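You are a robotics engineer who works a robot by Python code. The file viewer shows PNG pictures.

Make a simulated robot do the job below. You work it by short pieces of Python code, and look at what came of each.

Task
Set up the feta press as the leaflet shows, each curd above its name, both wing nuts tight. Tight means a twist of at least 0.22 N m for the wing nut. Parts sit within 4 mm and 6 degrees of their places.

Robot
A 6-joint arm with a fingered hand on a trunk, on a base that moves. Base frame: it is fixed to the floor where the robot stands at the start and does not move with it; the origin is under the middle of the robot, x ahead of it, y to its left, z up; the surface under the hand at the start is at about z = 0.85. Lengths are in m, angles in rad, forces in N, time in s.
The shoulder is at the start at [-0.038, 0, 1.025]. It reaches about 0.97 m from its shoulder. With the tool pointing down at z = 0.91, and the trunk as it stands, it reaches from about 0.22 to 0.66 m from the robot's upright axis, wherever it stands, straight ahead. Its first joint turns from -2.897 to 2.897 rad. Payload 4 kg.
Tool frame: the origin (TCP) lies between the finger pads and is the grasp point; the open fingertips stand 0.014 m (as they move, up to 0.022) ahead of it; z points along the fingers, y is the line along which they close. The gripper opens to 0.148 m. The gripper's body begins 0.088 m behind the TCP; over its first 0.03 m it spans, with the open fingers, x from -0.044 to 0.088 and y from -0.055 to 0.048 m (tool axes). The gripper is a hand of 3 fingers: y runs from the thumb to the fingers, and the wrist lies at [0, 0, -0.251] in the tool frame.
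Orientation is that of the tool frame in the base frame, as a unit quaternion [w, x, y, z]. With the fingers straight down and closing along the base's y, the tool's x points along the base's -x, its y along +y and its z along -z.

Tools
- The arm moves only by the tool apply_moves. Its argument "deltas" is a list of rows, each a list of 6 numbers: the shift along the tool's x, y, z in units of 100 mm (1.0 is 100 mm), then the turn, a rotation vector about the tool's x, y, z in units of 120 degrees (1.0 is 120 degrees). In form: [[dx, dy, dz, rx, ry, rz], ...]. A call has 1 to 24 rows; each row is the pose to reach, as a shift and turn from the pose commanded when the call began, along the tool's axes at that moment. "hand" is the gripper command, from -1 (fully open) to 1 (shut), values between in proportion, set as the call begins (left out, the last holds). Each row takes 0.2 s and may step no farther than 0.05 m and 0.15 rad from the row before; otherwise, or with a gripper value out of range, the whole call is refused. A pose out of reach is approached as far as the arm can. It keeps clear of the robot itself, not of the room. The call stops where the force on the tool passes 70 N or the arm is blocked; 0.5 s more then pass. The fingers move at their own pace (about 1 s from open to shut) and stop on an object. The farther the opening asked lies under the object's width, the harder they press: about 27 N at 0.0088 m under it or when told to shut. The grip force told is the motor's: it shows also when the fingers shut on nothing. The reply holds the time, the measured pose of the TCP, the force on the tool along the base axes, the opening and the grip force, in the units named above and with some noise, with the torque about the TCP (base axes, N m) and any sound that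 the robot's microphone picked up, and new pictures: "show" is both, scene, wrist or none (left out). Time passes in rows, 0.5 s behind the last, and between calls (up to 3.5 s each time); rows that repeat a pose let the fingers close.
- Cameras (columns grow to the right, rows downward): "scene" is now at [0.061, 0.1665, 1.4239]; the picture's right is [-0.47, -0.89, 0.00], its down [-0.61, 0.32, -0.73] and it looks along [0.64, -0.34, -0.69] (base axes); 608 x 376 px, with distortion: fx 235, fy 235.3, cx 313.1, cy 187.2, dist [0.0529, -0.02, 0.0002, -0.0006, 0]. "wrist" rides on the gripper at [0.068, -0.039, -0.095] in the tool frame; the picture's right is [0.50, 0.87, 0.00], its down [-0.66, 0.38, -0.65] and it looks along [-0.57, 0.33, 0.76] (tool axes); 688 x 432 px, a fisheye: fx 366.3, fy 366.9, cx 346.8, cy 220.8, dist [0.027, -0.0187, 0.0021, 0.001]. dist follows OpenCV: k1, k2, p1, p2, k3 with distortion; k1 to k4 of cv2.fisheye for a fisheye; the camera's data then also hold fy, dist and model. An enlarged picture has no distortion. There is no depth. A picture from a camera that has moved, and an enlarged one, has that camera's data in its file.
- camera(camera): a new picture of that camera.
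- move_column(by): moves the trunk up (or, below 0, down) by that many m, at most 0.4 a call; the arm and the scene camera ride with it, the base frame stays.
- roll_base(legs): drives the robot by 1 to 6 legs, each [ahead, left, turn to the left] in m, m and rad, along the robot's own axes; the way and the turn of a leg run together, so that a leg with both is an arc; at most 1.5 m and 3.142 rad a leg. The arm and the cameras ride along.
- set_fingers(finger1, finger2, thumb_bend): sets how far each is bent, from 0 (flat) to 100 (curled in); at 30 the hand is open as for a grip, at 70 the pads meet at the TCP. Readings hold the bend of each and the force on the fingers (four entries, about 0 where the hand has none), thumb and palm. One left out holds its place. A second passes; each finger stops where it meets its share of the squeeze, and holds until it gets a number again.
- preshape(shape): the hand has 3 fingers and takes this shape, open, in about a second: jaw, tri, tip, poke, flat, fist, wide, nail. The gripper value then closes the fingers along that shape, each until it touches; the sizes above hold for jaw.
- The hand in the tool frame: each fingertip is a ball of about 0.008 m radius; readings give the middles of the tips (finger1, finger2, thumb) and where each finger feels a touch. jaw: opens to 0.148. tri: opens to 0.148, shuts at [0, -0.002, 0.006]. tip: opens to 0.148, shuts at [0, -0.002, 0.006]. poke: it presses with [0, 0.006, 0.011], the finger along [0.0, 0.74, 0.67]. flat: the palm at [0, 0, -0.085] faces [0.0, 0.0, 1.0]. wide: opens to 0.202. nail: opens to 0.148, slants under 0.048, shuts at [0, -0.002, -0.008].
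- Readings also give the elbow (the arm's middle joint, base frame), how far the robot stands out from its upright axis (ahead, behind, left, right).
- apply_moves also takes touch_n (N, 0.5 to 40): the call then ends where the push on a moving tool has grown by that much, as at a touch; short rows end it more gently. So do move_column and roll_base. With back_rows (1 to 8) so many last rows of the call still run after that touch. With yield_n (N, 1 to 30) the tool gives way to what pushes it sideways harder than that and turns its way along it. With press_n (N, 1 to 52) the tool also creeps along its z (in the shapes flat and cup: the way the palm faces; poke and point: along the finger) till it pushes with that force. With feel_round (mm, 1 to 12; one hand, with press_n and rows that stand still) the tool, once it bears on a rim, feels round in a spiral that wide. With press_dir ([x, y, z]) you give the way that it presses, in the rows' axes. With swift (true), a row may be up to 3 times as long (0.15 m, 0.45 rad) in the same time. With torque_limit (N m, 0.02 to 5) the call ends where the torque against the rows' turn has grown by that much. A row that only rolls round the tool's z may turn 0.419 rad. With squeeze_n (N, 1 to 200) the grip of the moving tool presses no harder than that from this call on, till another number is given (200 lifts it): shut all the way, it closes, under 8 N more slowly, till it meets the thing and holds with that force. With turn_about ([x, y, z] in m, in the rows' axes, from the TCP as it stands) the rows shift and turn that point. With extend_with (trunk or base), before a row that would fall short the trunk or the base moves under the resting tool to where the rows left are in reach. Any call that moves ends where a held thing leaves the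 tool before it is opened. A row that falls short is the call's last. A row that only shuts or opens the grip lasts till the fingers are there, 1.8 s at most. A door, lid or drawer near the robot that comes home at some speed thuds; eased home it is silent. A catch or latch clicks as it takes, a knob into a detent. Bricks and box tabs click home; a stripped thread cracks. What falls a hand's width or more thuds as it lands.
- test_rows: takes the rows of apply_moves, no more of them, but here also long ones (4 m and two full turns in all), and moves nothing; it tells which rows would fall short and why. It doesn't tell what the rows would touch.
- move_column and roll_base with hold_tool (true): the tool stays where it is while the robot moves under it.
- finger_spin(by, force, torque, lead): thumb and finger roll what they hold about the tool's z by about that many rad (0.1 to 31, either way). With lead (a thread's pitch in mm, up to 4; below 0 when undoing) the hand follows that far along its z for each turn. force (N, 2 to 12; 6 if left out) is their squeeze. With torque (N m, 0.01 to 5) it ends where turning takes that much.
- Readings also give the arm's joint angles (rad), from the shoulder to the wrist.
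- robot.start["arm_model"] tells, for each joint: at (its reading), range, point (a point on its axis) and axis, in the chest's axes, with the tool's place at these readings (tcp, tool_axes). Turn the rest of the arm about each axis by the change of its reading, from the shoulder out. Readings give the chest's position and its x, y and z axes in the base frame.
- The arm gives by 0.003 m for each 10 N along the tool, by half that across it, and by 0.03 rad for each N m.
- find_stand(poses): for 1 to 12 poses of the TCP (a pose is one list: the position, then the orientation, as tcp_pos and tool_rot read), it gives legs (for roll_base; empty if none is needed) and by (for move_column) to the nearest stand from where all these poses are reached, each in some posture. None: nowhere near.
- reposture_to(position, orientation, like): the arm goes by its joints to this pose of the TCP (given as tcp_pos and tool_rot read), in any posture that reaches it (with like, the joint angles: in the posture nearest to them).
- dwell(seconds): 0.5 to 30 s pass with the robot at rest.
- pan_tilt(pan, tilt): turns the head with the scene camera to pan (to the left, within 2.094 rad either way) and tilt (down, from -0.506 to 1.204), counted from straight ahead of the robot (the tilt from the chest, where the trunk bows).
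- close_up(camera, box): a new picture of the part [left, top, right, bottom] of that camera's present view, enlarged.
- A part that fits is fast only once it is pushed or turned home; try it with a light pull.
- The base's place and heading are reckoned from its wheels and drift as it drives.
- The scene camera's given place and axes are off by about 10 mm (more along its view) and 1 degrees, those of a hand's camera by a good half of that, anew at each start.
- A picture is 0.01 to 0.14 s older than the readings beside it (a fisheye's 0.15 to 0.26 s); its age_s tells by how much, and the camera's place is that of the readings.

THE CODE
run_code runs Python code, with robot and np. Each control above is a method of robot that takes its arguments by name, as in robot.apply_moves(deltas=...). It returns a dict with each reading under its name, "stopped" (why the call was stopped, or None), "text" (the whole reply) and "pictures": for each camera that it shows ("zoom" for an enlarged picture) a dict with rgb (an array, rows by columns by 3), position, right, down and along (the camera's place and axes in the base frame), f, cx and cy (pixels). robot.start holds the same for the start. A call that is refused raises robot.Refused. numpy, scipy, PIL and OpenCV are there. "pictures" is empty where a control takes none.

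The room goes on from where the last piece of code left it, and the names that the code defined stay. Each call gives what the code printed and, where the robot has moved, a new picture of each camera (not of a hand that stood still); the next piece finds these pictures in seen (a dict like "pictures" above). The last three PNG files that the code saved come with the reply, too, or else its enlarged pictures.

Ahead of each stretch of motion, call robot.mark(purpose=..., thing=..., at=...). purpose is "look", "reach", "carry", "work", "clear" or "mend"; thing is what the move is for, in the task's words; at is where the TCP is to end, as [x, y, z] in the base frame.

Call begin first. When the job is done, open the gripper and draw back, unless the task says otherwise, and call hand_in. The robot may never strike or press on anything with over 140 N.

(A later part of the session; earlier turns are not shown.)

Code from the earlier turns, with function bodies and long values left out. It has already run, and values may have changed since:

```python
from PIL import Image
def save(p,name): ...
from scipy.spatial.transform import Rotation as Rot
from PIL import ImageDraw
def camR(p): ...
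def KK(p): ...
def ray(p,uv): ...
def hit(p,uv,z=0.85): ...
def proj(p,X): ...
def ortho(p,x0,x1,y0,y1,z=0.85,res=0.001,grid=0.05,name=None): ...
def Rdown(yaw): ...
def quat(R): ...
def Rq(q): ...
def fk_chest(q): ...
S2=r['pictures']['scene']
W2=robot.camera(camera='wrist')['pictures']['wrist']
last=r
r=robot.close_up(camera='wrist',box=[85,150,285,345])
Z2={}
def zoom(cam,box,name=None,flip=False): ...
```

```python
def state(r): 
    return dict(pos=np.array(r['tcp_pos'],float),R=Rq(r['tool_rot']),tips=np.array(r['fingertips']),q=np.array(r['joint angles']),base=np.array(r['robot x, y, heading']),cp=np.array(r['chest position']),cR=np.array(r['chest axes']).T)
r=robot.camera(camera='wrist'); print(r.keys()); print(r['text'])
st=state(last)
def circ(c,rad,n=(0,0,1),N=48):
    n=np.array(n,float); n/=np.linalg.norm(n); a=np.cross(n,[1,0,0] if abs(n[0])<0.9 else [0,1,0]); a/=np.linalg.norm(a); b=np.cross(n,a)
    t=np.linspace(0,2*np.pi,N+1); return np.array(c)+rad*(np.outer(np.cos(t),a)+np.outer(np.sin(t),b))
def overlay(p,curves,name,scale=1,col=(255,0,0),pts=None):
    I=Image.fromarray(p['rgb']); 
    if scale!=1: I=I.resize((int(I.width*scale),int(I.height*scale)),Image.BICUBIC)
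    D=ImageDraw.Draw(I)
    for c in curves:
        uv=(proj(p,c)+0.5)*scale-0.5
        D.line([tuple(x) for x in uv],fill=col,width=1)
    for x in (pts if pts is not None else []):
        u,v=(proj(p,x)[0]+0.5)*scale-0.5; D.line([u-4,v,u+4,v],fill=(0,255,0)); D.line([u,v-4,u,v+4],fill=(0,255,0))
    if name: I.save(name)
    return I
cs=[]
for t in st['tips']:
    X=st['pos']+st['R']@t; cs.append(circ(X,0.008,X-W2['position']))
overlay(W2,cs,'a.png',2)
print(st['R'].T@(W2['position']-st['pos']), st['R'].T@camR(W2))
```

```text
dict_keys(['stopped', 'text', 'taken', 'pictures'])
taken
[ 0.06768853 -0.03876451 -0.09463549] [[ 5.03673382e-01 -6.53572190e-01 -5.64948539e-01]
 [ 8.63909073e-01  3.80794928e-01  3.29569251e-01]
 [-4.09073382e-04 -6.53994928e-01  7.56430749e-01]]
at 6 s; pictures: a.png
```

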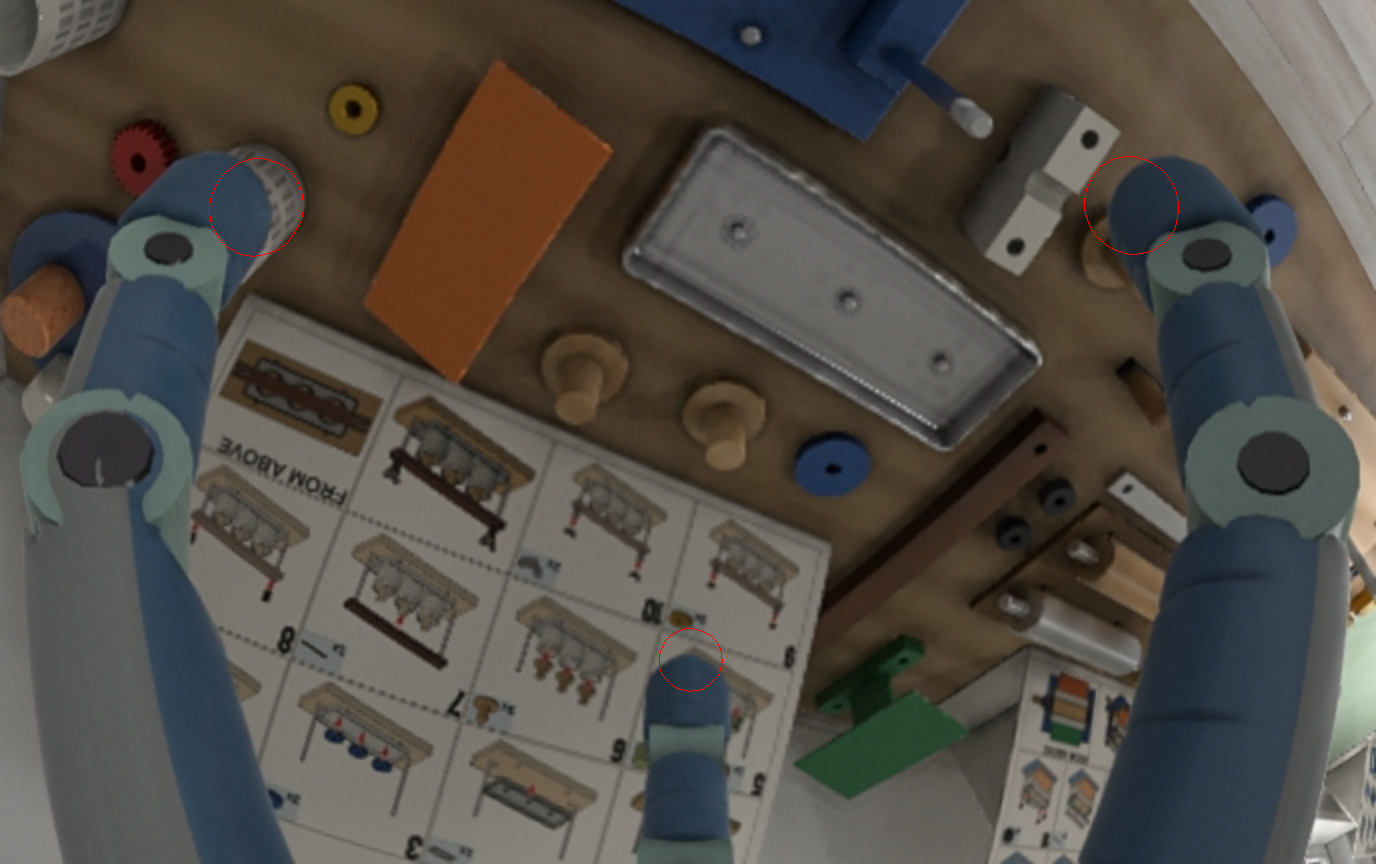

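```python
lib = r'''
import numpy as np, cv2
from scipy.optimize import least_squares
from scipy import ndimage as ndi
CAL={'scene':np.zeros(6),'wrist':np.zeros(6)}
STAND={0:np.zeros(3)}
CUR={'stand':0}
def Dmat(s):
    d=STAND[s] if not isinstance(s,np.ndarray) else s
    R=Rot.from_euler('z',d[2]).as_matrix(); c=np.array([0.55,-0.2,0])
    return R, c-R@c+np.array([d[0],d[1],0])
def corr(p,cal=None,stand=None):
    """picture with the corrected camera pose, in the world (bench) frame"""
    c=CAL[p['cam']] if cal is None else cal
    R=camR(p); U,_,Vt=np.linalg.svd(R); R=U@Vt
    o=np.array(p['position'])+R@c[:3]; R=R@Rot.from_rotvec(c[3:]).as_matrix()
    Rd,td=Dmat(p['stand'] if stand is None else stand); o=Rd@o+td; R=Rd@R
    q=dict(p); q['position']=o; q['right'],q['down'],q['along']=R.T
    return q
def tag(p,cam):
    p=dict(p); p['cam']=cam; p['stand']=CUR['stand']; return p
def full(cam): return tag(robot.camera(camera=cam)['pictures'][cam],cam)
def zoom(cam,box,name=None):
    p=tag(robot.close_up(camera=cam,box=[int(round(b)) for b in box])['pictures']['zoom'],cam)
    if name: save(p,name)
    return p
def shot(F,X,half,name=None):
    """enlarged picture round the world point X; F is the camera's present full picture"""
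    q=corr(F); X=np.array(X,float); uv=proj(q,X)[0]; H,W=F['rgb'].shape[:2]
    if not(3<uv[0]<W-3 and 3<uv[1]<H-3): return None
    s=max(half/np.linalg.norm(X-q['position'])*F['f'],12)
    if F['cam']=='scene':
        s*=1.15/max(0.5,np.dot(q['along'],(X-q['position'])/np.linalg.norm(X-q['position'])))
    b=[max(0,uv[0]-s),max(0,uv[1]-s),min(W,uv[0]+s),min(H,uv[1]+s)]
    return zoom(F['cam'],b,name)
def patch(q,C,half,res):
    n=int(half/res); a=np.arange(-n,n+1)*res
    Y,X=np.meshgrid(C[1]-a,C[0]-a)
    uv=proj(q,np.c_[X.ravel(),Y.ravel(),np.full(X.size,C[2])]).reshape(*X.shape,2).astype(np.float32)
    return cv2.remap(q['rgb'],uv[...,0],uv[...,1],cv2.INTER_CUBIC,borderMode=cv2.BORDER_REPLICATE),n
def fitcircle(q,C,r0,r1,search,pol=0,arc=None,chan=None):
    """circle in the level plane through C. pol=+1: darker inside, -1: brighter inside, 0: either"""
    res=max(r0/30,0.00008); half=r1*1.3+search
    im,n=patch(q,C,half,res); g=im.astype(np.float32)
    if chan is not None: g=(g@np.array(chan,np.float32))[...,None]
    elif pol: g=np.log(g.mean(2,keepdims=True)+12)*60
    g=cv2.GaussianBlur(g,(0,0),1.6).reshape(im.shape[0],im.shape[1],-1)
    gx=np.gradient(g,axis=1); gy=np.gradient(g,axis=0)
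    th=np.linspace(0,2*np.pi,72,endpoint=False) if arc is None else np.radians(np.linspace(arc[0],arc[1],60))
    ux,uy=-np.sin(th),-np.cos(th)   # th = world angle from +x
    mag=np.sqrt((gx**2+gy**2).sum(2)); cap=np.percentile(mag,96)*0.7+1e-6
    m=int(search/res); best=(-1e9,)
    radial=[(gx*a+gy*b) for a,b in zip(ux,uy)]
    radial=[np.clip((x[...,0]*pol if pol else np.sqrt((x**2).sum(2))),-cap,cap)-0.3*np.clip(np.sqrt(((gx*b-gy*a)**2).sum(2)),0,cap) for x,a,b in zip(radial,ux,uy)]
    for rr in np.arange(r0/res,r1/res+0.01,0.7):
        acc=np.zeros((2*m+1,2*m+1),np.float32)
        for k in range(len(th)):
            dx=int(round(rr*ux[k])); dy=int(round(rr*uy[k]))
            acc+=radial[k][n+dy-m:n+dy+m+1,n+dx-m:n+dx+m+1]
        i=np.unravel_index(acc.argmax(),acc.shape)
        if acc[i]>best[0]: best=(acc[i],n-m+i[1],n-m+i[0],rr)
    _,cx,cy,rr=best; score=best[0]/len(th)/cap
    for it,w in enumerate((3.0,2.5)):
        s=np.arange(-w,w+0.01,0.25); P=[];Wt=[]
        for k in range(len(th)):
            xs=cx+(rr+s)*ux[k]; ys=cy+(rr+s)*uy[k]
            v=np.array([ndi.map_coordinates(gx[...,c]*ux[k]+gy[...,c]*uy[k],[ys,xs],order=3,prefilter=False) for c in range(g.shape[2])]) if False else np.array([ndi.map_coordinates(gx[...,c],[ys,xs],order=1)*ux[k]+ndi.map_coordinates(gy[...,c],[ys,xs],order=1)*uy[k] for c in range(g.shape[2])])
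            v=v[0]*pol if pol else np.sqrt((v**2).sum(0))
            j=v.argmax()
            if 0<j<len(s)-1 and v[j]>0:
                ww=np.clip(v-0.7*v[j],0,None); P.append([(xs*ww).sum()/ww.sum(),(ys*ww).sum()/ww.sum()]); Wt.append(min(v[j],cap)/cap)
        if len(P)<10: break
        P=np.array(P); Wt=np.sqrt(np.array(Wt))
        o=least_squares(lambda x:(np.hypot(P[:,0]-x[0],P[:,1]-x[1])-x[2])*Wt,[cx,cy,rr],loss='soft_l1',f_scale=0.4); cx,cy,rr=o.x
    X=np.array([C[0]-(cy-n)*res,C[1]-(cx-n)*res,C[2]])
    k=200/im.shape[0]; I=Image.fromarray(np.clip(im*(200/max(np.percentile(im,99),60)),0,255).astype(np.uint8)).resize((200,200),Image.BICUBIC); D=ImageDraw.Draw(I)
    for t in np.linspace(0,2*np.pi,24,endpoint=False):
        x=(cx+0.5+rr*np.cos(t))*k; y=(cy+0.5+rr*np.sin(t))*k; D.point([x,y],fill=(255,0,0)); D.point([x+1,y],fill=(255,0,0))
    return dict(X=X,r=rr*res,score=score,img=I)
def sheet(items,name,cols=6):
    if not items: return
    w,h=items[0][1].size; rows=(len(items)+cols-1)//cols
    I=Image.new('RGB',(w*min(cols,len(items)),h*rows)); D=ImageDraw.Draw(I)
    for i,(t,im) in enumerate(items):
        I.paste(im,((i%cols)*w,(i//cols)*h)); D.text(((i%cols)*w+2,(i//cols)*h+2),t,fill=(255,255,0))
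    I.save(name)
def tri(rays):
    A=np.zeros((3,3)); b=np.zeros(3)
    for o,d in rays: M=np.eye(3)-np.outer(d,d); A+=M; b+=M@o
    X=np.linalg.solve(A,b)
    return X,[float(np.linalg.norm(np.cross(X-o,d))) for o,d in rays]
def pray(p,uv):
    q=corr(p); return q['position'],ray(q,uv)[0]
'''
open('lib1.py','w').write(lib); exec(lib)
S2=tag(S2,'scene'); W2=tag(W2,'wrist'); Z2={'tray_w':tag(Z2['tray_w'],'wrist'),'tray_s':tag(Z2['tray_s'],'scene'),'right_s':tag(Z2['right_s'],'scene')}
pairs=dict(peg1=((190,308),(430,164)),peg2=((337,402),(299,194)),peg3=((467,482),(164,224)),wb1=((585,309),(314,313)),mat=((313,620),(113,80)),c1=((158,148),(546,199)),c2=((40,352),(466,80)),c3=((470,594),(63,163)),c4=((616,465),(106,306)))
for k,(a,b) in pairs.items():
    X,e=tri([pray(Z2['tray_w'],a),pray(Z2['tray_s'],b)]); print(k,X.round(4),np.round(e,4))
ortho(corr(S2),0.3,1.0,-0.95,0.5,z=0.86,res=0.001,grid=0.1,name='a.png')
ortho(corr(W2),0.3,1.0,-0.95,0.5,z=0.86,res=0.001,grid=0.1,name='b.png')
```

```text
peg1 [ 0.6097 -0.4392  0.8581] [0.005 0.005]
peg2 [ 0.6118 -0.3657  0.8604] [0.0058 0.0058]
peg3 [ 0.6132 -0.2934  0.8633] [0.006 0.006]
wb1 [ 0.5281 -0.3307  0.8938] [0.0044 0.0044]
mat [ 0.7118 -0.3006  0.8622] [0.0074 0.0074]
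c1 [ 0.5669 -0.4807  0.8636] [0.0026 0.0026]
c2 [ 0.6508 -0.4823  0.8655] [0.006 0.006]
c3 [ 0.6557 -0.2548  0.8734] [0.006 0.006]
c4 [ 0.5732 -0.2501  0.8704] [0.0051 0.0051]
at 6 s; pictures: a.png, b.png
```

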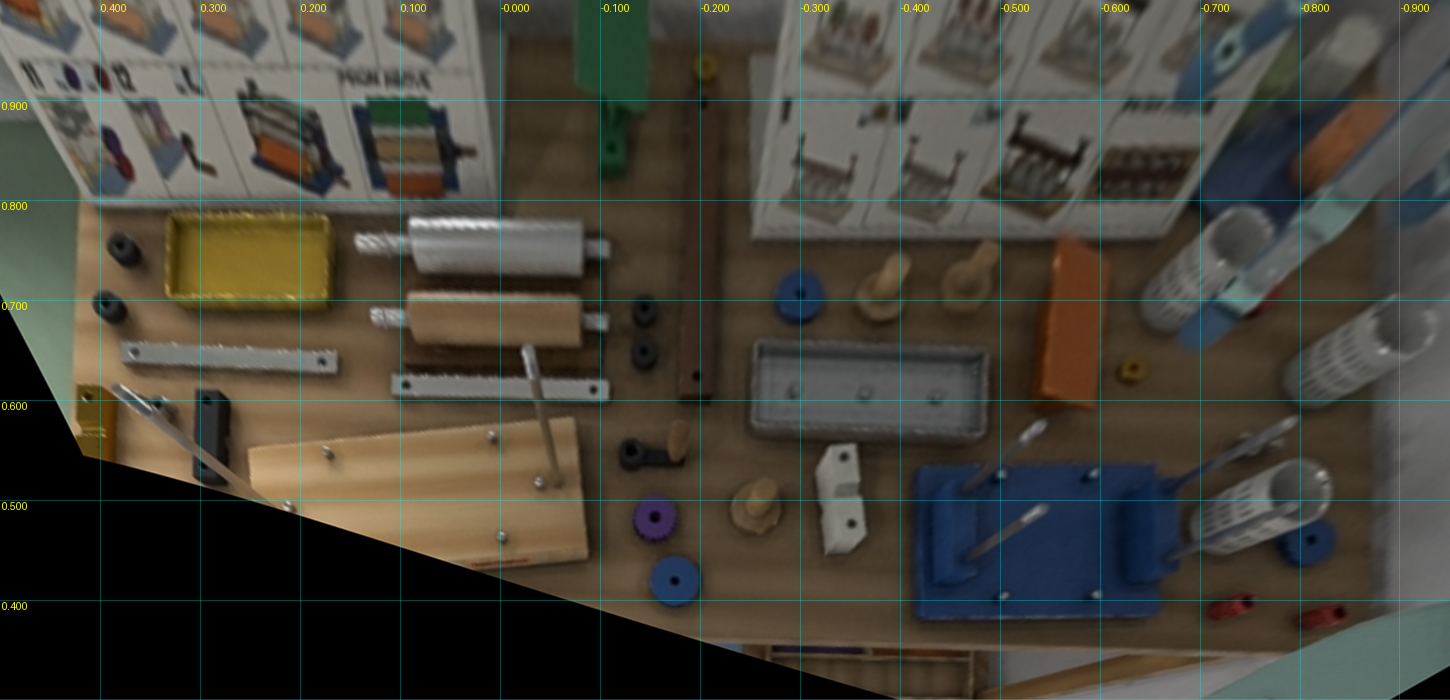

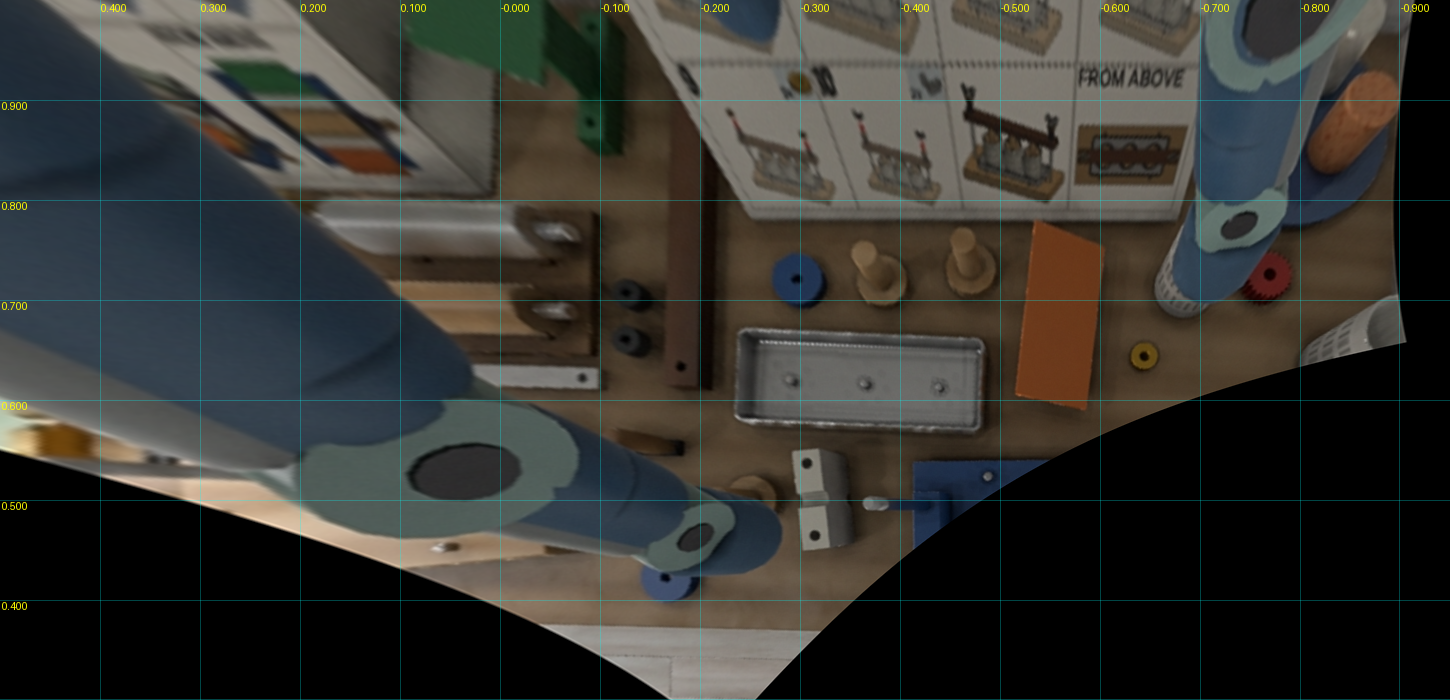

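```python
OBS=[]  # dict(lm,p(no rgb),uv,view)
VIEW={'n':0}
def slim(p): return {k:v for k,v in p.items() if k!='rgb'}
def addobs(lm,p,X,view,w=1.0):
    uv=proj(corr(p),X)[0]
    d=ray(p,uv)[0]@camR(p)
    OBS.append(dict(lm=lm,p=slim(p),d=d/np.linalg.norm(d),view=view,w=w))
LZ=dict(matb=0.858,mata=0.858,matc=0.858,gear=0.862,crank=0.862,wb1=0.89,wb2=0.89,bar1=0.862,bar2=0.862,wash1=0.854,wash2=0.854,s1a=0.856,s1b=0.856,s2a=0.856,s2b=0.856,nutA=0.862,nutB=0.862,green=0.862,nutC=0.862,nutD=0.862,bb=0.866,redgear=0.862)
sc=dict(matb=(800,294),mata=(675,580),matc=(1311,540),gear=(654,517),crank=(630,452),wb1=(844,457),wb2=(851,523),bar1=(697,376),bar2=(704,102),wash1=(706,66),wash2=(1133,368),s1a=(593,390),s1b=(406,384),s2a=(321,361),s2b=(135,352),nutA=(645,308),nutB=(645,351),green=(611,147),nutC=(120,245),nutD=(106,303),bb=(207,400))
wr=dict(matb=(796,279),wb1=(807,463),wb2=(815,535),bar1=(681,366),wash2=(1144,356),s1a=(582,378),nutA=(627,292),nutB=(625,339),green=(589,122),redgear=(1270,274))
RES={}
for F,dd,nm in((S2,sc,'a.png'),(W2,wr,'b.png')):
    items=[]
    for k,(c,r_) in dd.items():
        X=np.array([1.0-r_/1000,0.5-c/1000,0.86]); o=corr(F)['position']; X=o+(X-o)*(LZ[k]-o[2])/(X[2]-o[2])
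        p=shot(F,X,0.02)
        f=fitcircle(corr(p),X,0.003,0.006,0.004,pol=1); f['p']=p; RES[F['cam'],k]=f
        items.append((f"{k} r{f['r']*1000:.1f} s{f['score']:.2f}",f['img']))
    sheet(items,nm,7)
```

```text
at 6 s; pictures: a.png, b.png
```

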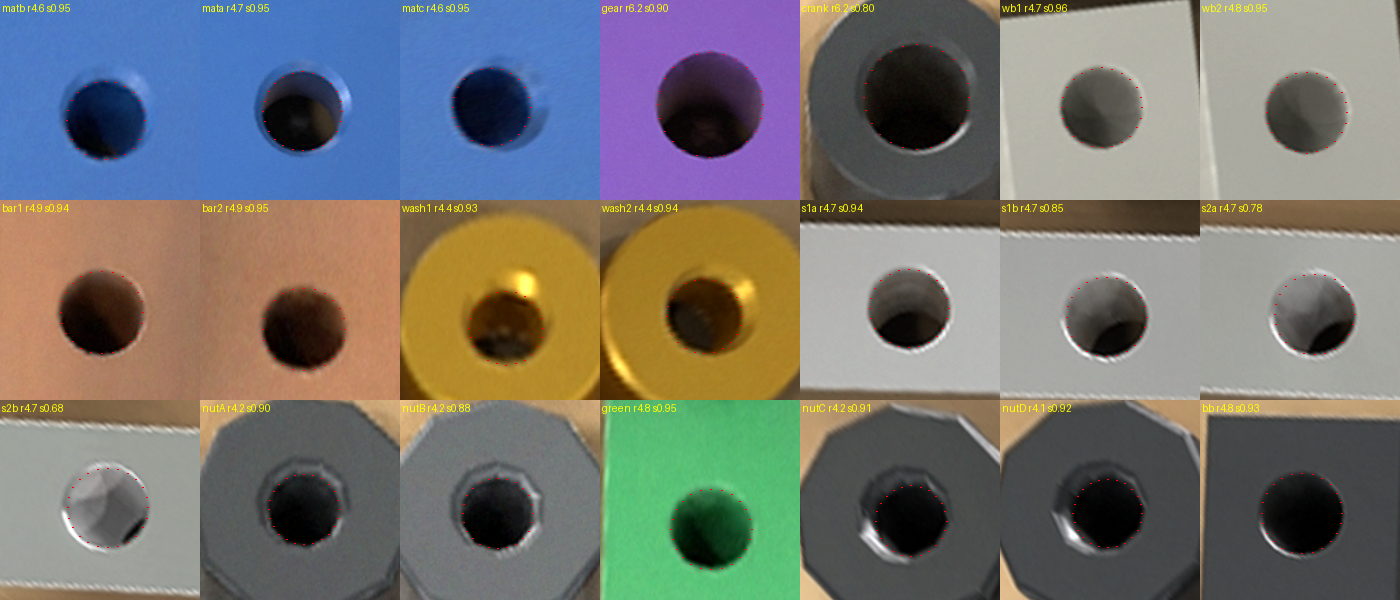

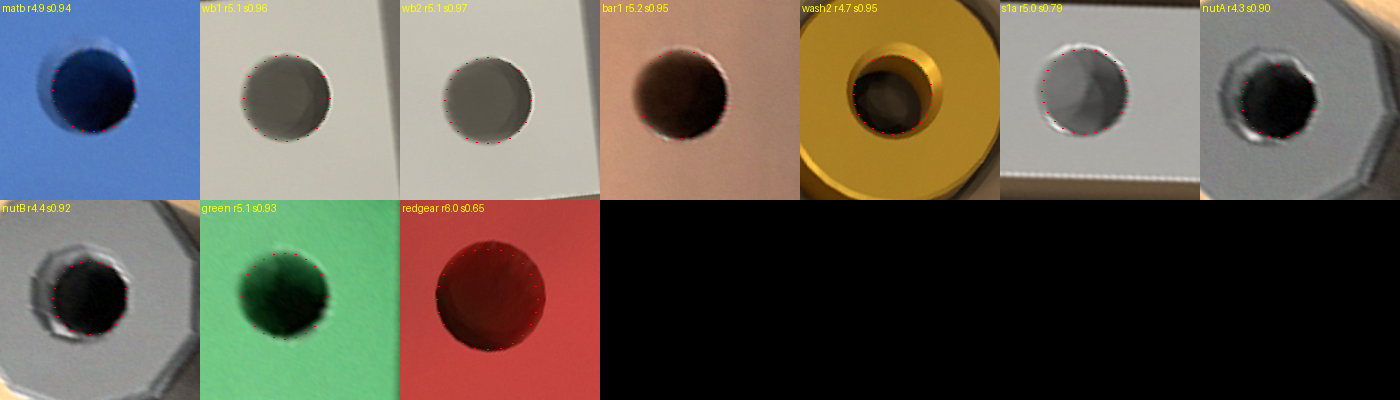

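```python
for (cam,k),f in RES.items():
    if k=='redgear': continue
    addobs(k,f['p'],f['X'],'S2' if cam=='scene' else 'W2')
lib2=r'''
from scipy.spatial.transform import Slerp
ST={}
def upd(r):
    ST.update(state(r)); ST['r']=r; return r
def w2b(p,R=None):
    Rd,td=Dmat(CUR['stand']); pb=Rd.T@(np.array(p,float)-td)
    return pb if R is None else (pb,Rd.T@R)
def here():
    Rd,td=Dmat(CUR['stand']); return Rd@ST['pos']+td, Rd@ST['R']
def yawof(R): return np.degrees(np.arctan2(-R[0,1],R[1,1]))
def RD(deg,tilt=0,toward=0):
    """fingers down, turned by deg; tilt (deg) leans the fingertips toward the world heading 'toward'"""
    a=np.radians(toward); ax=np.array([np.sin(a),-np.cos(a),0])
    return Rot.from_rotvec(ax*np.radians(tilt)).as_matrix()@Rdown(np.radians(deg))
def plan(wps,v=0.045,w=0.14,blend=0.03,ease=True,vend=None):
    """wps: list of (pos,R) in the world; returns poses, one for each row"""
    p0,R0=here(); P=[p0]+[np.array(x[0],float) for x in wps]; Rs=[R0]
    for x in wps: Rs.append(Rs[-1] if x[1] is None else x[1])
    pts=[];qs=[]
    for i in range(len(P)-1):
        d=np.linalg.norm(P[i+1]-P[i]); rv=Rot.from_matrix(Rs[i+1]@Rs[i].T).as_rotvec()
        n=max(1,int(np.ceil(max(d/0.001,np.linalg.norm(rv)/(0.001*w/v)))))
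        t=np.arange(n)/n
        pts.append(P[i]+np.outer(t,P[i+1]-P[i])); qs.append((Rot.from_rotvec(np.outer(t,rv))*Rot.from_matrix(Rs[i])).as_quat())
    pts=np.vstack(pts+[P[-1][None]]); qs=np.vstack(qs+[Rot.from_matrix(Rs[-1]).as_quat()[None]])
    for i in range(1,len(qs)):
        if qs[i]@qs[i-1]<0: qs[i]*=-1
    N=len(pts); k=int(blend/0.001)
    if len(wps)>1 and k>0:
        A=np.c_[pts,qs]; B=A.copy(); cs=np.vstack([np.zeros(7),np.cumsum(A,0)])
        for i in range(N):
            h=min(k,i,N-1-i); B[i]=(cs[i+h+1]-cs[i-h])/(2*h+1)
        pts,qs=B[:,:3],B[:,3:]
    rots=Rot.from_quat(qs)
    ds=np.maximum(np.linalg.norm(np.diff(pts,axis=0),axis=1)/v,(rots[1:]*rots[:-1].inv()).magnitude()/w)+1e-9
    s=np.r_[0,np.cumsum(ds)]; L=s[-1]
    if ease:
        for n in range(1,400):
            i=np.arange(n); sp=np.minimum(1,np.minimum((i+1)*0.4,(n-i)*0.3 if vend is None else vend+(n-1-i)*0.25))
            if sp.sum()>=L: break
        tt=np.cumsum(sp)/sp.sum()*L
    else:
        n=max(1,int(np.ceil(L-1e-6))); tt=np.arange(1,n+1)/n*L
    tt=np.clip(tt,0,L)
    return list(zip(np.array([np.interp(tt,s,pts[:,j]) for j in range(3)]).T,Slerp(s,rots)(tt).as_matrix()))
def torows(poses,base=None):
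    p0,R0=here() if base is None else base
    return [[float(x) for x in np.r_[R0.T@(p-p0)/0.1,Rot.from_matrix(R0.T@R).as_rotvec()/np.radians(120)]] for p,R in poses]
def brief(r):
    p,R=here(); t=np.degrees(np.arccos(np.clip(-R[2,2],-1,1)))
    ex=[l for l in r['text'].split('\n') if not l.startswith(('t:','tcp_pos','tool_rot','wrist_force','moment','width','finger_force','shape','bend','finger forces','fingertips:','joint angles','elbow','trunk travel','robot x','stands out','chest','head pan'))]
    print(f"t{r['t']} p{p.round(4)} yaw{yawof(R):.1f} tilt{t:.1f} F{r['wrist_force']} M{r['moment']} w{r['width']} ff{r['finger_force']} {r['finger forces']} stop={r['stopped']}",*ex)
def go(wps,v=0.045,w=0.14,blend=0.03,ease=True,vend=None,hold=0,**kw):
    poses=plan(wps,v,w,blend,ease,vend); poses+= [poses[-1]]*hold
    nch=(len(poses)+23)//24; per=(len(poses)+nch-1)//nch; base=None
    for i in range(0,len(poses),per):
        ch=poses[i:i+per]
        r=upd(robot.apply_moves(deltas=torows(ch,base),**kw)); base=ch[-1]
        kw.pop('hand',None)
        if r['stopped']: break
    brief(r); return r
def test(wps,v=0.1):
    poses=plan(wps,v,0.3,0.03,False)
    if len(poses)>24: poses=[poses[int(round(i))] for i in np.linspace(0,len(poses)-1,24)]
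    print(robot.test_rows(deltas=torows(poses))['text'])
def grip(h,n=1,**kw):
    r=upd(robot.apply_moves(deltas=[[0]*6]*n,hand=float(h),**kw)); brief(r); return r
def hv(width): return float(np.clip(1-2*width/0.148,-1,1))
def mark(purpose,thing,at): robot.mark(purpose=purpose,thing=thing,at=[float(x) for x in w2b(at)])
def tipsw():
    p,R=here(); return p+ST['tips']@R.T
'''
open('lib2.py','w').write(lib2); exec(lib2)
upd(last)
test([((0.60,-0.40,1.06),RD(-60)),((0.63,-0.366,0.95),RD(-92)),((0.63,-0.366,0.87),RD(-92)),((0.63,-0.366,1.08),RD(-92)),((0.525,0.088,1.08),RD(-84)),((0.525,0.088,0.90),RD(-84))])
mark('reach','tray',(0.63,-0.366,0.87))
r=go([((0.615,-0.385,1.03),RD(-75))])
print(r['text'])
```

```text
every row is in reach
fingertips at the last pose, as now bent (base frame): [[0.556, 0.163, 0.893], [0.572, 0.022, 0.893], [0.442, 0.079, 0.894]]
t8.8 p[ 0.6163 -0.3843  1.0295] yaw-74.9 tilt0.2 F[-0.2, 0.1, 0.2] M[0.04, -0.01, 0.03] w0.1478 ff0.0 [0.0, 0.0, 0.0, 0.0, 0.0, 0.0] stop=None joints allow a turn about the tool's z of: [3.316, -2.443]
t: 8.8
tcp_pos: [0.6163, -0.3843, 1.0295]
tool_rot: [-0.002, 0.608, 0.794, 0.0]
wrist_force: [-0.2, 0.1, 0.2]
moment: [0.04, -0.01, 0.03]
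width: 0.1478
finger_force: 0.0
shape: jaw
bend: [30.0, 30.0, 30.0]
finger forces: [0.0, 0.0, 0.0, 0.0, 0.0, 0.0]
fingertips: [[0.0713, 0.041, 0.0065], [-0.071, 0.0411, 0.0061], [-0.0003, -0.0811, 0.0067]]
joint angles: [0.183, 0.18, 0.0, 1.548, 0.038, 1.23, -0.45]
elbow: [0.2806, -0.3226, 1.3556]
joints allow a turn about the tool's z of: [3.316, -2.443]
trunk travel left (down, up): [-0.175, 0.142]
robot x, y, heading: [0.1501, -0.3054, 0.006]
stands out: [0.532, 0.313, 0.356, 0.26]
chest position: [0.0848, -0.306, 1.0301]
chest axes: [[0.9823, 0.0047, -0.1874], [-0.0048, 1.0, 0.0001], [0.1874, 0.0008, 0.9823]]
head pan, tilt: [-0.3, 0.651]
at 9 s; pictures: scene, wrist
```

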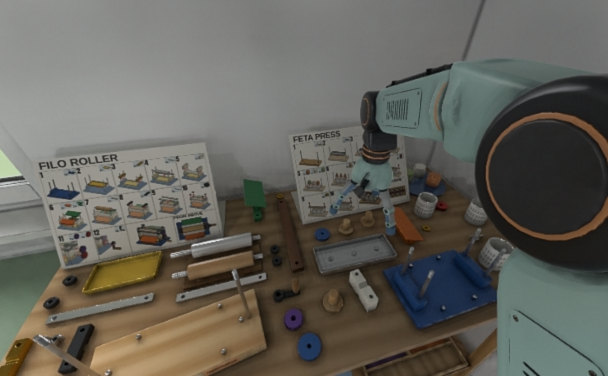

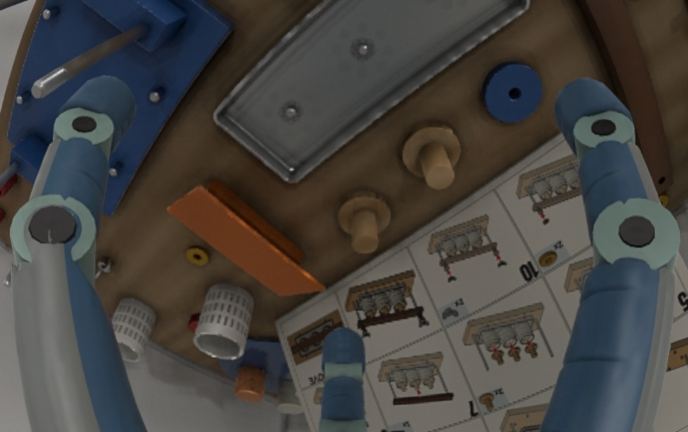

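```python
W3=full('wrist'); S3=full('scene')
import os,glob
fs=sorted(glob.glob('*_zoom.png')); print(len(fs),fs[:16])
I=Image.open(fs[-1]); print(I.info)
print(sorted(os.listdir('.'))[:30])
```

```text
0 []
Traceback (most recent call last):
  File "code18", line 5, in <module>
    I=Image.open(fs[-1]); print(I.info)
                 ~~^^^^
IndexError: list index out of range
at 9 s; pictures: none, as the robot has not moved
```

```python
Ls=zoom('scene',[285,120,420,228],'c.png')
for nm,a,b in [('BL',(415,271),(300,226)),('BR',(124,147),(410,201))]:
    print(nm,tri([pray(W2,a),pray(S3,b)]))
print(hit(corr(W2),[(415,271),(124,147)]),hit(corr(S3),[(300,226),(410,201)]))
def rect(q,O,U,V,u0,u1,v0,v1,res):
    uu,vv=np.meshgrid(np.arange(u0,u1,res),np.arange(v1,v0,-res))
    X=O+uu[...,None]*U+vv[...,None]*V
    uv=proj(q,X.reshape(-1,3)).reshape(*uu.shape,2).astype(np.float32)
    return cv2.remap(q['rgb'],uv[...,0],uv[...,1],cv2.INTER_CUBIC)
O=np.array([0.778,-0.252,0.85]); U=np.array([0,-1.,0]); a=np.radians(25); V=np.array([np.sin(a),0,np.cos(a)])
ims=[rect(corr(p),O,U,V,-0.02,0.45,-0.02,0.36,0.001) for p in (Ls,W2,W3)]
Image.fromarray(np.hstack(ims)).save('a.png')
```

```text
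BL (array([ 0.782377  , -0.24485087,  0.84439073]), [0.008545016372826864, 0.0085450163728268])
BR (array([ 0.78402877, -0.68135529,  0.84568936]), [0.007535266184134613, 0.00753526618413484])
[[ 0.78879713 -0.24423691  0.85      ]
 [ 0.79017034 -0.68054588  0.85      ]] [[ 0.76555394 -0.24305298  0.85      ]
 [ 0.76981206 -0.67389318  0.85      ]]
at 9 s; pictures: c.png, a.png
```

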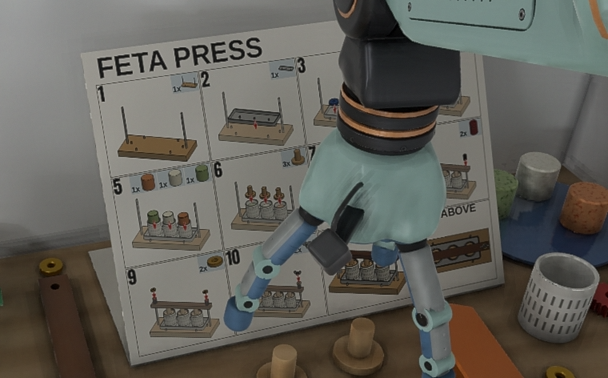

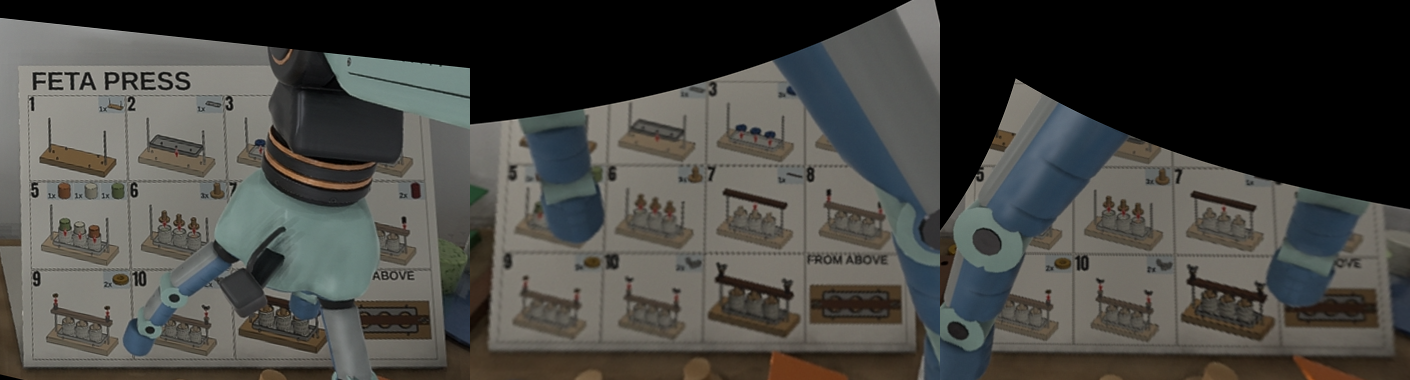

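```python
lib3=r'''
from scipy.sparse import lil_matrix
LM={}; PLANE={'x':np.array([0.778,np.radians(20),0.0])}; VD={}
GROUPS=[['mata','matb','matc'],['bar1','bar2'],['s1a','s1b','s2a','s2b'],['nutA','nutB','nutC','nutD'],['wash1','wash2'],['wb1','wb2']]
def leafframe(x=None):
    x=PLANE['x'] if x is None else x
    Rz=Rot.from_euler('z',x[2]).as_matrix()
    return np.array([x[0],-0.46,0.85]),Rz@np.array([0,-1.,0]),Rz@np.array([np.sin(x[1]),0,np.cos(x[1])])
def nomRo(p):
    U,_,Vt=np.linalg.svd(camR(p)); return U@Vt,np.array(p['position'],float)
def obsray(o):
    q=corr(o['p']); return q['position'],camR(q)@o['d']
def ba(fixcal=False,verbose=True,sv=(0.0003,0.0006),zprior=True):
    cnt={}
    for o in OBS: cnt.setdefault(o['lm'],set()).add(o['view'])
    grouped={k for g in GROUPS for k in g}
    names=[k for k in cnt if len(cnt[k])>=2]
    obs=[o for o in OBS if o['lm'] in names]; views=sorted({o['view'] for o in obs}); stands=[s for s in STAND if s!=0]
    for k in names:
        if k not in LM: LM[k]=tri([obsray(o) for o in obs if o['lm']==k])[0]
    li={k:i for i,k in enumerate(names)}; vi={k:i for i,k in enumerate(views)}
    a0=15; a1=a0+3*len(stands); a2=a1+6*len(views)
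    x0=np.r_[CAL['scene'],CAL['wrist'],PLANE['x'],np.ravel([STAND[s] for s in stands]),np.zeros(6*len(views)),np.ravel([LM[k] for k in names])]
    Rn=np.array([nomRo(o['p'])[0] for o in obs]); On=np.array([o['p']['position'] for o in obs]); d=np.array([o['d'] for o in obs])
    ci=np.array([o['p']['cam']=='wrist' for o in obs],int); si=np.array([([0]+stands).index(o['p']['stand']) for o in obs]); L=np.array([li[o['lm']] for o in obs]); Vi=np.array([vi[o['view']] for o in obs]); w=np.array([o['w'] for o in obs])
    leaf=np.array([li[k] for k in names if k.startswith('leaf')],int)
    prs=[(li[a],li[b]) for g in GROUPS for a,b in zip([k for k in g if k in li][:-1],[k for k in g if k in li][1:])]
    c0=np.array([0.55,-0.2,0]); cal0=np.r_[CAL['scene'],CAL['wrist']]
    sig=np.r_[0.007,0.007,0.012,[0.012]*3,0.004,0.004,0.007,[0.007]*3]
    def f(x,out=False):
        cal=x[:12].reshape(2,6)[ci]; S=np.vstack([np.zeros(3),x[a0:a1].reshape(-1,3)])[si]; Vd=x[a1:a2].reshape(-1,6); X=x[a2:].reshape(-1,3)
        o=On+np.einsum('nij,nj->ni',Rn,cal[:,:3])+Vd[Vi,:3]
        dd=np.einsum('nij,nj->ni',Rn,Rot.from_rotvec(cal[:,3:]).apply(d)); dd=Rot.from_rotvec(Vd[Vi,3:]).apply(dd)
        Rz=Rot.from_rotvec(np.outer(S[:,2],[0,0,1])); o=Rz.apply(o-c0)+c0+np.c_[S[:,:2],np.zeros(len(S))]; dd=Rz.apply(dd)
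        e=np.cross(X[L]-o,dd); dist=np.linalg.norm(X[L]-o,axis=1)
        if out: return np.linalg.norm(e,axis=1)
        r=(e/(0.00015+0.0003*dist)[:,None]*w[:,None]); n=np.linalg.norm(r,axis=1,keepdims=True); r=r/(1+(n/2.5)**2)**0.25
        O,U,V=leafframe(x[12:15])
        return np.r_[r.ravel(),(x[:12]-cal0)/1e-6 if fixcal else x[:12]/sig,(Vd/np.r_[[sv[0]]*3,[sv[1]]*3]).ravel(),((X[leaf]-O)@np.cross(U,V))/0.0002,[(X[a,2]-X[b,2])/0.0002 for a,b in prs],x[a0:a1]/0.1,(x[12:15]-PLANE['x'])/1.0]
    x=x0.copy(); lam=1e-4
    for it in range(25):
        r=f(x); J=np.zeros((len(r),len(x)))
        for j in range(len(x)):
            y=x.copy(); y[j]+=1e-7; J[:,j]=(f(y)-r)/1e-7
        H=J.T@J; ok=False
        for _ in range(8):
            dx=-np.linalg.solve(H+lam*np.diag(np.diag(H))*1e-3+1e-9*np.eye(len(x)),J.T@r)
            if (f(x+dx)**2).sum()<(r**2).sum(): ok=True; lam/=5; break
            lam*=10
        if not ok: break
        x=x+dx
        if np.abs(dx).max()<2e-6: break
    sd=np.sqrt(np.diag(np.linalg.inv(H+1e-9*np.eye(len(x)))))
    CAL['scene'],CAL['wrist'],PLANE['x']=x[:6],x[6:12],x[12:15]
    for i,s in enumerate(stands): STAND[s]=x[a0+3*i:a0+3*i+3]
    for k in names: LM[k]=x[a2+3*li[k]:a2+3*li[k]+3]
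    for k in views: VD[k]=x[a1+6*vi[k]:a1+6*vi[k]+6]
    e=f(x,True)
    for o,ee in zip(obs,e): o['e']=ee
    if verbose:
        np.set_printoptions(suppress=True,linewidth=170)
        print('scene mm,mrad',(x[:6]*1e3).round(1),'sd',(sd[:6]*1e3).round(1)); print('wrist',(x[6:12]*1e3).round(1),'sd',(sd[6:12]*1e3).round(1)); print('plane',x[12:15].round(4),'stands',{s:(STAND[s]*1e3).round(1) for s in stands})
        print({k:(int((Vi==vi[k]).sum()),round(float(np.median(e[Vi==vi[k]]))*1e3,2),round(float(e[Vi==vi[k]].max())*1e3,2)) for k in views})
        for k in names:
            if not k.startswith('leaf') and verbose!=2: print(k,LM[k].round(4),(sd[a2+3*li[k]:a2+3*li[k]+3]*1e3).round(1),len(cnt[k]),end=' | ')
        print()
def leafimg(p,res=0.0005):
    O,U,V=leafframe(); im=rect(corr(p),O,U,V,-0.24,0.24,-0.02,0.34,res)
    return im
def leafX(c,r,res=0.0005):
    O,U,V=leafframe(); return O+(-0.24+c*res)*U+(0.34-r*res)*V
def leafmatch(ref,others,search,minc=0.8,h=36,step=64):
    global OBS
    OBS[:]=[o for o in OBS if not o['lm'].startswith('leaf')]
    for k in [k for k in LM if k.startswith('leaf')]: del LM[k]
    def prep(im,s=2.0):
        g=im.astype(np.float32).mean(2); return cv2.GaussianBlur(g,(0,0),s)-cv2.GaussianBlur(g,(0,0),12)
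    Ar=leafimg(ref[1]); A=prep(Ar); Bs=[(v,p,prep(leafimg(p))) for v,p in others]; n=0
    for r in range(60,A.shape[0]-60,step):
        for c in range(80,A.shape[1]-80,step):
            T=A[r-h:r+h+1,c-h:c+h+1]; raw=Ar[r-h:r+h+1,c-h:c+h+1].astype(float)
            if T.std()<3 or (raw.sum(2)==0).any(): continue
            gy,gx=np.gradient(T); ev=np.linalg.eigvalsh([[(gx*gx).sum(),(gx*gy).sum()],[(gx*gy).sum(),(gy*gy).sum()]])
            if ev[0]<0.15*ev[1]: continue
            got=[]
            for v,p,B in Bs:
                r0=max(0,r-h-search); c0=max(0,c-h-search)
                M=cv2.matchTemplate(B[r0:r+h+search+1,c0:c+h+search+1],T,cv2.TM_CCOEFF_NORMED); j,i=np.unravel_index(M.argmax(),M.shape)
                if M[j,i]<minc or not(0<j<M.shape[0]-1 and 0<i<M.shape[1]-1): continue
                dj=(M[j-1,i]-M[j+1,i])/(2*(M[j-1,i]-2*M[j,i]+M[j+1,i])); di=(M[j,i-1]-M[j,i+1])/(2*(M[j,i-1]-2*M[j,i]+M[j,i+1]))
                got.append((v,p,leafX(c0+i+di+h,r0+j+dj+h)))
            if got:
                k=f'leaf{n}'; n+=1; addobs(k,ref[1],leafX(c,r),ref[0]); LM[k]=leafX(c,r)
                for v,p,X in got: addobs(k,p,X,v)
    print('leaf features',n)
'''
open('lib3.py','w').write(lib3); exec(lib3)
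def seeLM(F,view,guess,name=None,search=0.004,minscore=0.8,rr=(0.0038,0.0065)):
    items=[]; out={}
    for k,X in guess.items():
        p=shot(F,X,0.012+search*1.5)
        if p is None: continue
        f=fitcircle(corr(p),np.array(X),rr[0],rr[1],search,pol=1); f['p']=p; out[k]=f
        ok=f['score']>minscore
        items.append((f"{k} r{f['r']*1000:.1f} s{f['score']:.2f} {'' if ok else 'NO'}",f['img']))
        if ok and view: addobs(k,p,f['X'],view)
    if name: sheet(items,name,7)
    return out
g={k:hit(corr(W3),uv,LZ[k]) for k,uv in dict(matb=(515,94),wash2=(197,256),bar2=(662,181)).items()}
o3=seeLM(W3,'W3',g,'a.png')
leafmatch(('W2',W2),[('S2',Ls),('W3',W3)],60,0.7)
ba()
leafmatch(('W2',W2),[('S2',Ls),('W3',W3)],14,0.85)
ba()
Image.fromarray(np.hstack([leafimg(p,0.001) for p in (Ls,W2,W3)])).save('b.png')
print(S2['position'],S3['position'],S2['along'],S3['along'])
```

```text
leaf features 60
scene mm,mrad [14.4 -3.  25.5 21.7 -6.7 16.7] sd [3.4 3.9 5.4 2.8 4.4 3.9]
wrist [ 1.8  4.9  8.4 -2.9  1.2  3.9] sd [1.2 2.9 3.5 1.2 3.9 4.5]
plane [0.7544 0.5086 0.0142] stands {}
{'S2': (43, 0.41, 32.56), 'W2': (69, 0.36, 18.58), 'W3': (50, 0.4, 47.23)}
matb [ 0.7101 -0.3089  0.8864] [1.2 1.4 4.8] 3 | wb1 [ 0.5366 -0.3367  0.9146] [1.2 1.2 4.7] 2 | wb2 [ 0.4764 -0.343   0.9145] [1.5 1.4 4.7] 2 | bar1 [ 0.6273 -0.2089  0.8932] [1.5 2.  4.9] 2 | bar2 [ 0.8907 -0.2193  0.8931] [2.5 2.5 4.9] 2 | wash2 [ 0.644  -0.6307  0.8734] [1.  1.3 4.6] 3 | s1a [ 0.6195 -0.1122  0.8876] [2.  2.8 5. ] 2 | nutA [ 0.6926 -0.161   0.8941] [1.8 2.5 4.9] 2 | nutB [ 0.651  -0.1602  0.8941] [1.8 2.4 4.9] 2 | green [ 0.8432 -0.1307  0.8964] [2.5 3.  4.9] 2 | 
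leaf features 47
scene mm,mrad [ 3.6 -3.6 -9.1 16.9 -6.2 15.8] sd [3.6 3.9 5.6 2.7 4.5 4.1]
wrist [ 1.2 -2.1  0.4 -6.   3.1  2.7] sd [1.3 2.9 3.6 1.2 3.9 4.7]
plane [0.7677 0.516  0.0006] stands {}
{'S2': (38, 0.16, 0.99), 'W2': (56, 0.1, 5.95), 'W3': (34, 0.08, 0.75)}
matb [ 0.7144 -0.3007  0.8714] [1.3 1.4 4.9] 3 | wb1 [ 0.5307 -0.3307  0.9008] [1.3 1.3 4.7] 2 | wb2 [ 0.4669 -0.3376  0.9007] [1.6 1.4 4.7] 2 | bar1 [ 0.6266 -0.1946  0.8784] [1.6 2.1 4.9] 2 | bar2 [ 0.9052 -0.204   0.8784] [2.6 2.6 5. ] 2 | wash2 [ 0.6421 -0.6397  0.8615] [1.  1.3 4.6] 3 | s1a [ 0.6186 -0.0914  0.872 ] [2.2 2.9 5.1] 2 | nutA [ 0.6961 -0.1434  0.8791] [1.9 2.6 5. ] 2 | nutB [ 0.6519 -0.1425  0.8791] [1.9 2.5 5. ] 2 | green [ 0.8553 -0.1111  0.8821] [2.6 3.1 5. ] 2 | 
[ 0.2243 -0.1244  1.4343] [ 0.2243 -0.1245  1.4343] [ 0.7612 -0.2319 -0.6056] [ 0.7614 -0.2317 -0.6055]
at 9 s; pictures: a.png, b.png
```

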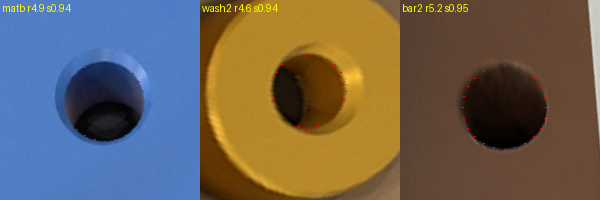

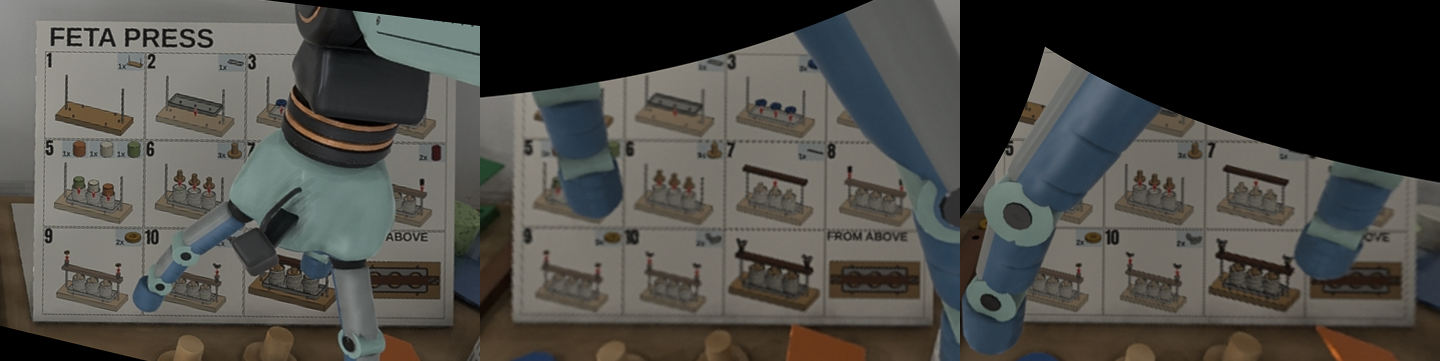

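```python
def prune(th=0.0012):
    bad={o['lm'] for o in OBS if o.get('e',0)>th and o['lm'].startswith('leaf')}
    OBS[:]=[o for o in OBS if o['lm'] not in bad]; print('pruned',len(bad),[ (o['lm'],o['view'],round(o['e']*1e3,1)) for o in OBS if o.get('e',0)>th])
prune(0.0008); ba()
T3=zoom('wrist',[205,0,540,195])
def multi(ps,C,half,res,name=None,curves=(),grid=0.01):
    ims=[]
    for p in ps:
        q=corr(p); hx,hy=half if np.ndim(half) else (half,half)
        I=ortho(q,C[0]-hx,C[0]+hx,C[1]-hy,C[1]+hy,z=C[2],res=res,grid=0)
        a=np.array(I).astype(float); I=Image.fromarray(np.clip(a*(220/max(np.percentile(a,99.5),60)),0,255).astype(np.uint8)); D=ImageDraw.Draw(I,'RGBA')
        if grid:
            for x in np.arange(np.ceil((C[0]-hx)/grid)*grid,C[0]+hx,grid):
                r=(C[0]+hx-x)/res; D.line([0,r,I.width,r],fill=(0,255,255,45)); D.text((2,r),f'{x:.3f}',fill=(255,255,0))
            for i,y in enumerate(np.arange(np.ceil((C[1]-hy)/grid)*grid,C[1]+hy,grid)):
                c=(C[1]+hy-y)/res; D.line([c,0,c,I.height],fill=(0,255,255,45)); D.text((c+1,2+10*(i%2)),f'{y:.3f}',fill=(255,255,0))
        for cv in curves:
            cv=np.array(cv); o=q['position']; X=o+(cv-o)*((C[2]-o[2])/(cv[:,2]-o[2]))[:,None]
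            D.line([((C[1]+hy-x[1])/res,(C[0]+hx-x[0])/res) for x in X],fill=(255,0,0,200))
        ims.append(np.array(I))
    A=np.vstack(ims) if ims[0].shape[1]>ims[0].shape[0]*1.3 else np.hstack(ims)
    if name: Image.fromarray(A).save(name)
    return A
multi([Z2['tray_s'],Z2['tray_w'],T3],(0.615,-0.366,0.878),(0.06,0.135),0.0003,'a.png');
```

```text
pruned 1 [('matb', 'S2', np.float64(0.8)), ('wash2', 'S2', np.float64(1.0))]
scene mm,mrad [ 3.4 -3.2 -9.6 17.4 -6.2 15.9] sd [3.6 3.9 5.6 2.7 4.5 4.1]
wrist [ 1.2 -2.2  0.2 -6.   3.1  2.7] sd [1.3 2.9 3.6 1.2 3.9 4.7]
plane [0.7676 0.517  0.0002] stands {}
{'S2': (37, 0.16, 0.94), 'W2': (55, 0.1, 0.28), 'W3': (33, 0.09, 0.73)}
matb [ 0.7145 -0.3005  0.8713] [1.3 1.4 4.9] 3 | wb1 [ 0.5306 -0.3305  0.9007] [1.3 1.3 4.7] 2 | wb2 [ 0.4668 -0.3375  0.9006] [1.6 1.4 4.7] 2 | bar1 [ 0.6266 -0.1944  0.8783] [1.6 2.1 5. ] 2 | bar2 [ 0.9055 -0.2038  0.8783] [2.6 2.6 5. ] 2 | wash2 [ 0.642  -0.6399  0.8615] [1.  1.3 4.6] 3 | s1a [ 0.6185 -0.0911  0.8719] [2.2 3.  5.1] 2 | nutA [ 0.6961 -0.1431  0.879 ] [1.9 2.6 5. ] 2 | nutB [ 0.6519 -0.1423  0.879 ] [1.9 2.6 5. ] 2 | green [ 0.8555 -0.1108  0.8821] [2.6 3.2 5. ] 2 |
at 9 s; pictures: a.png
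```

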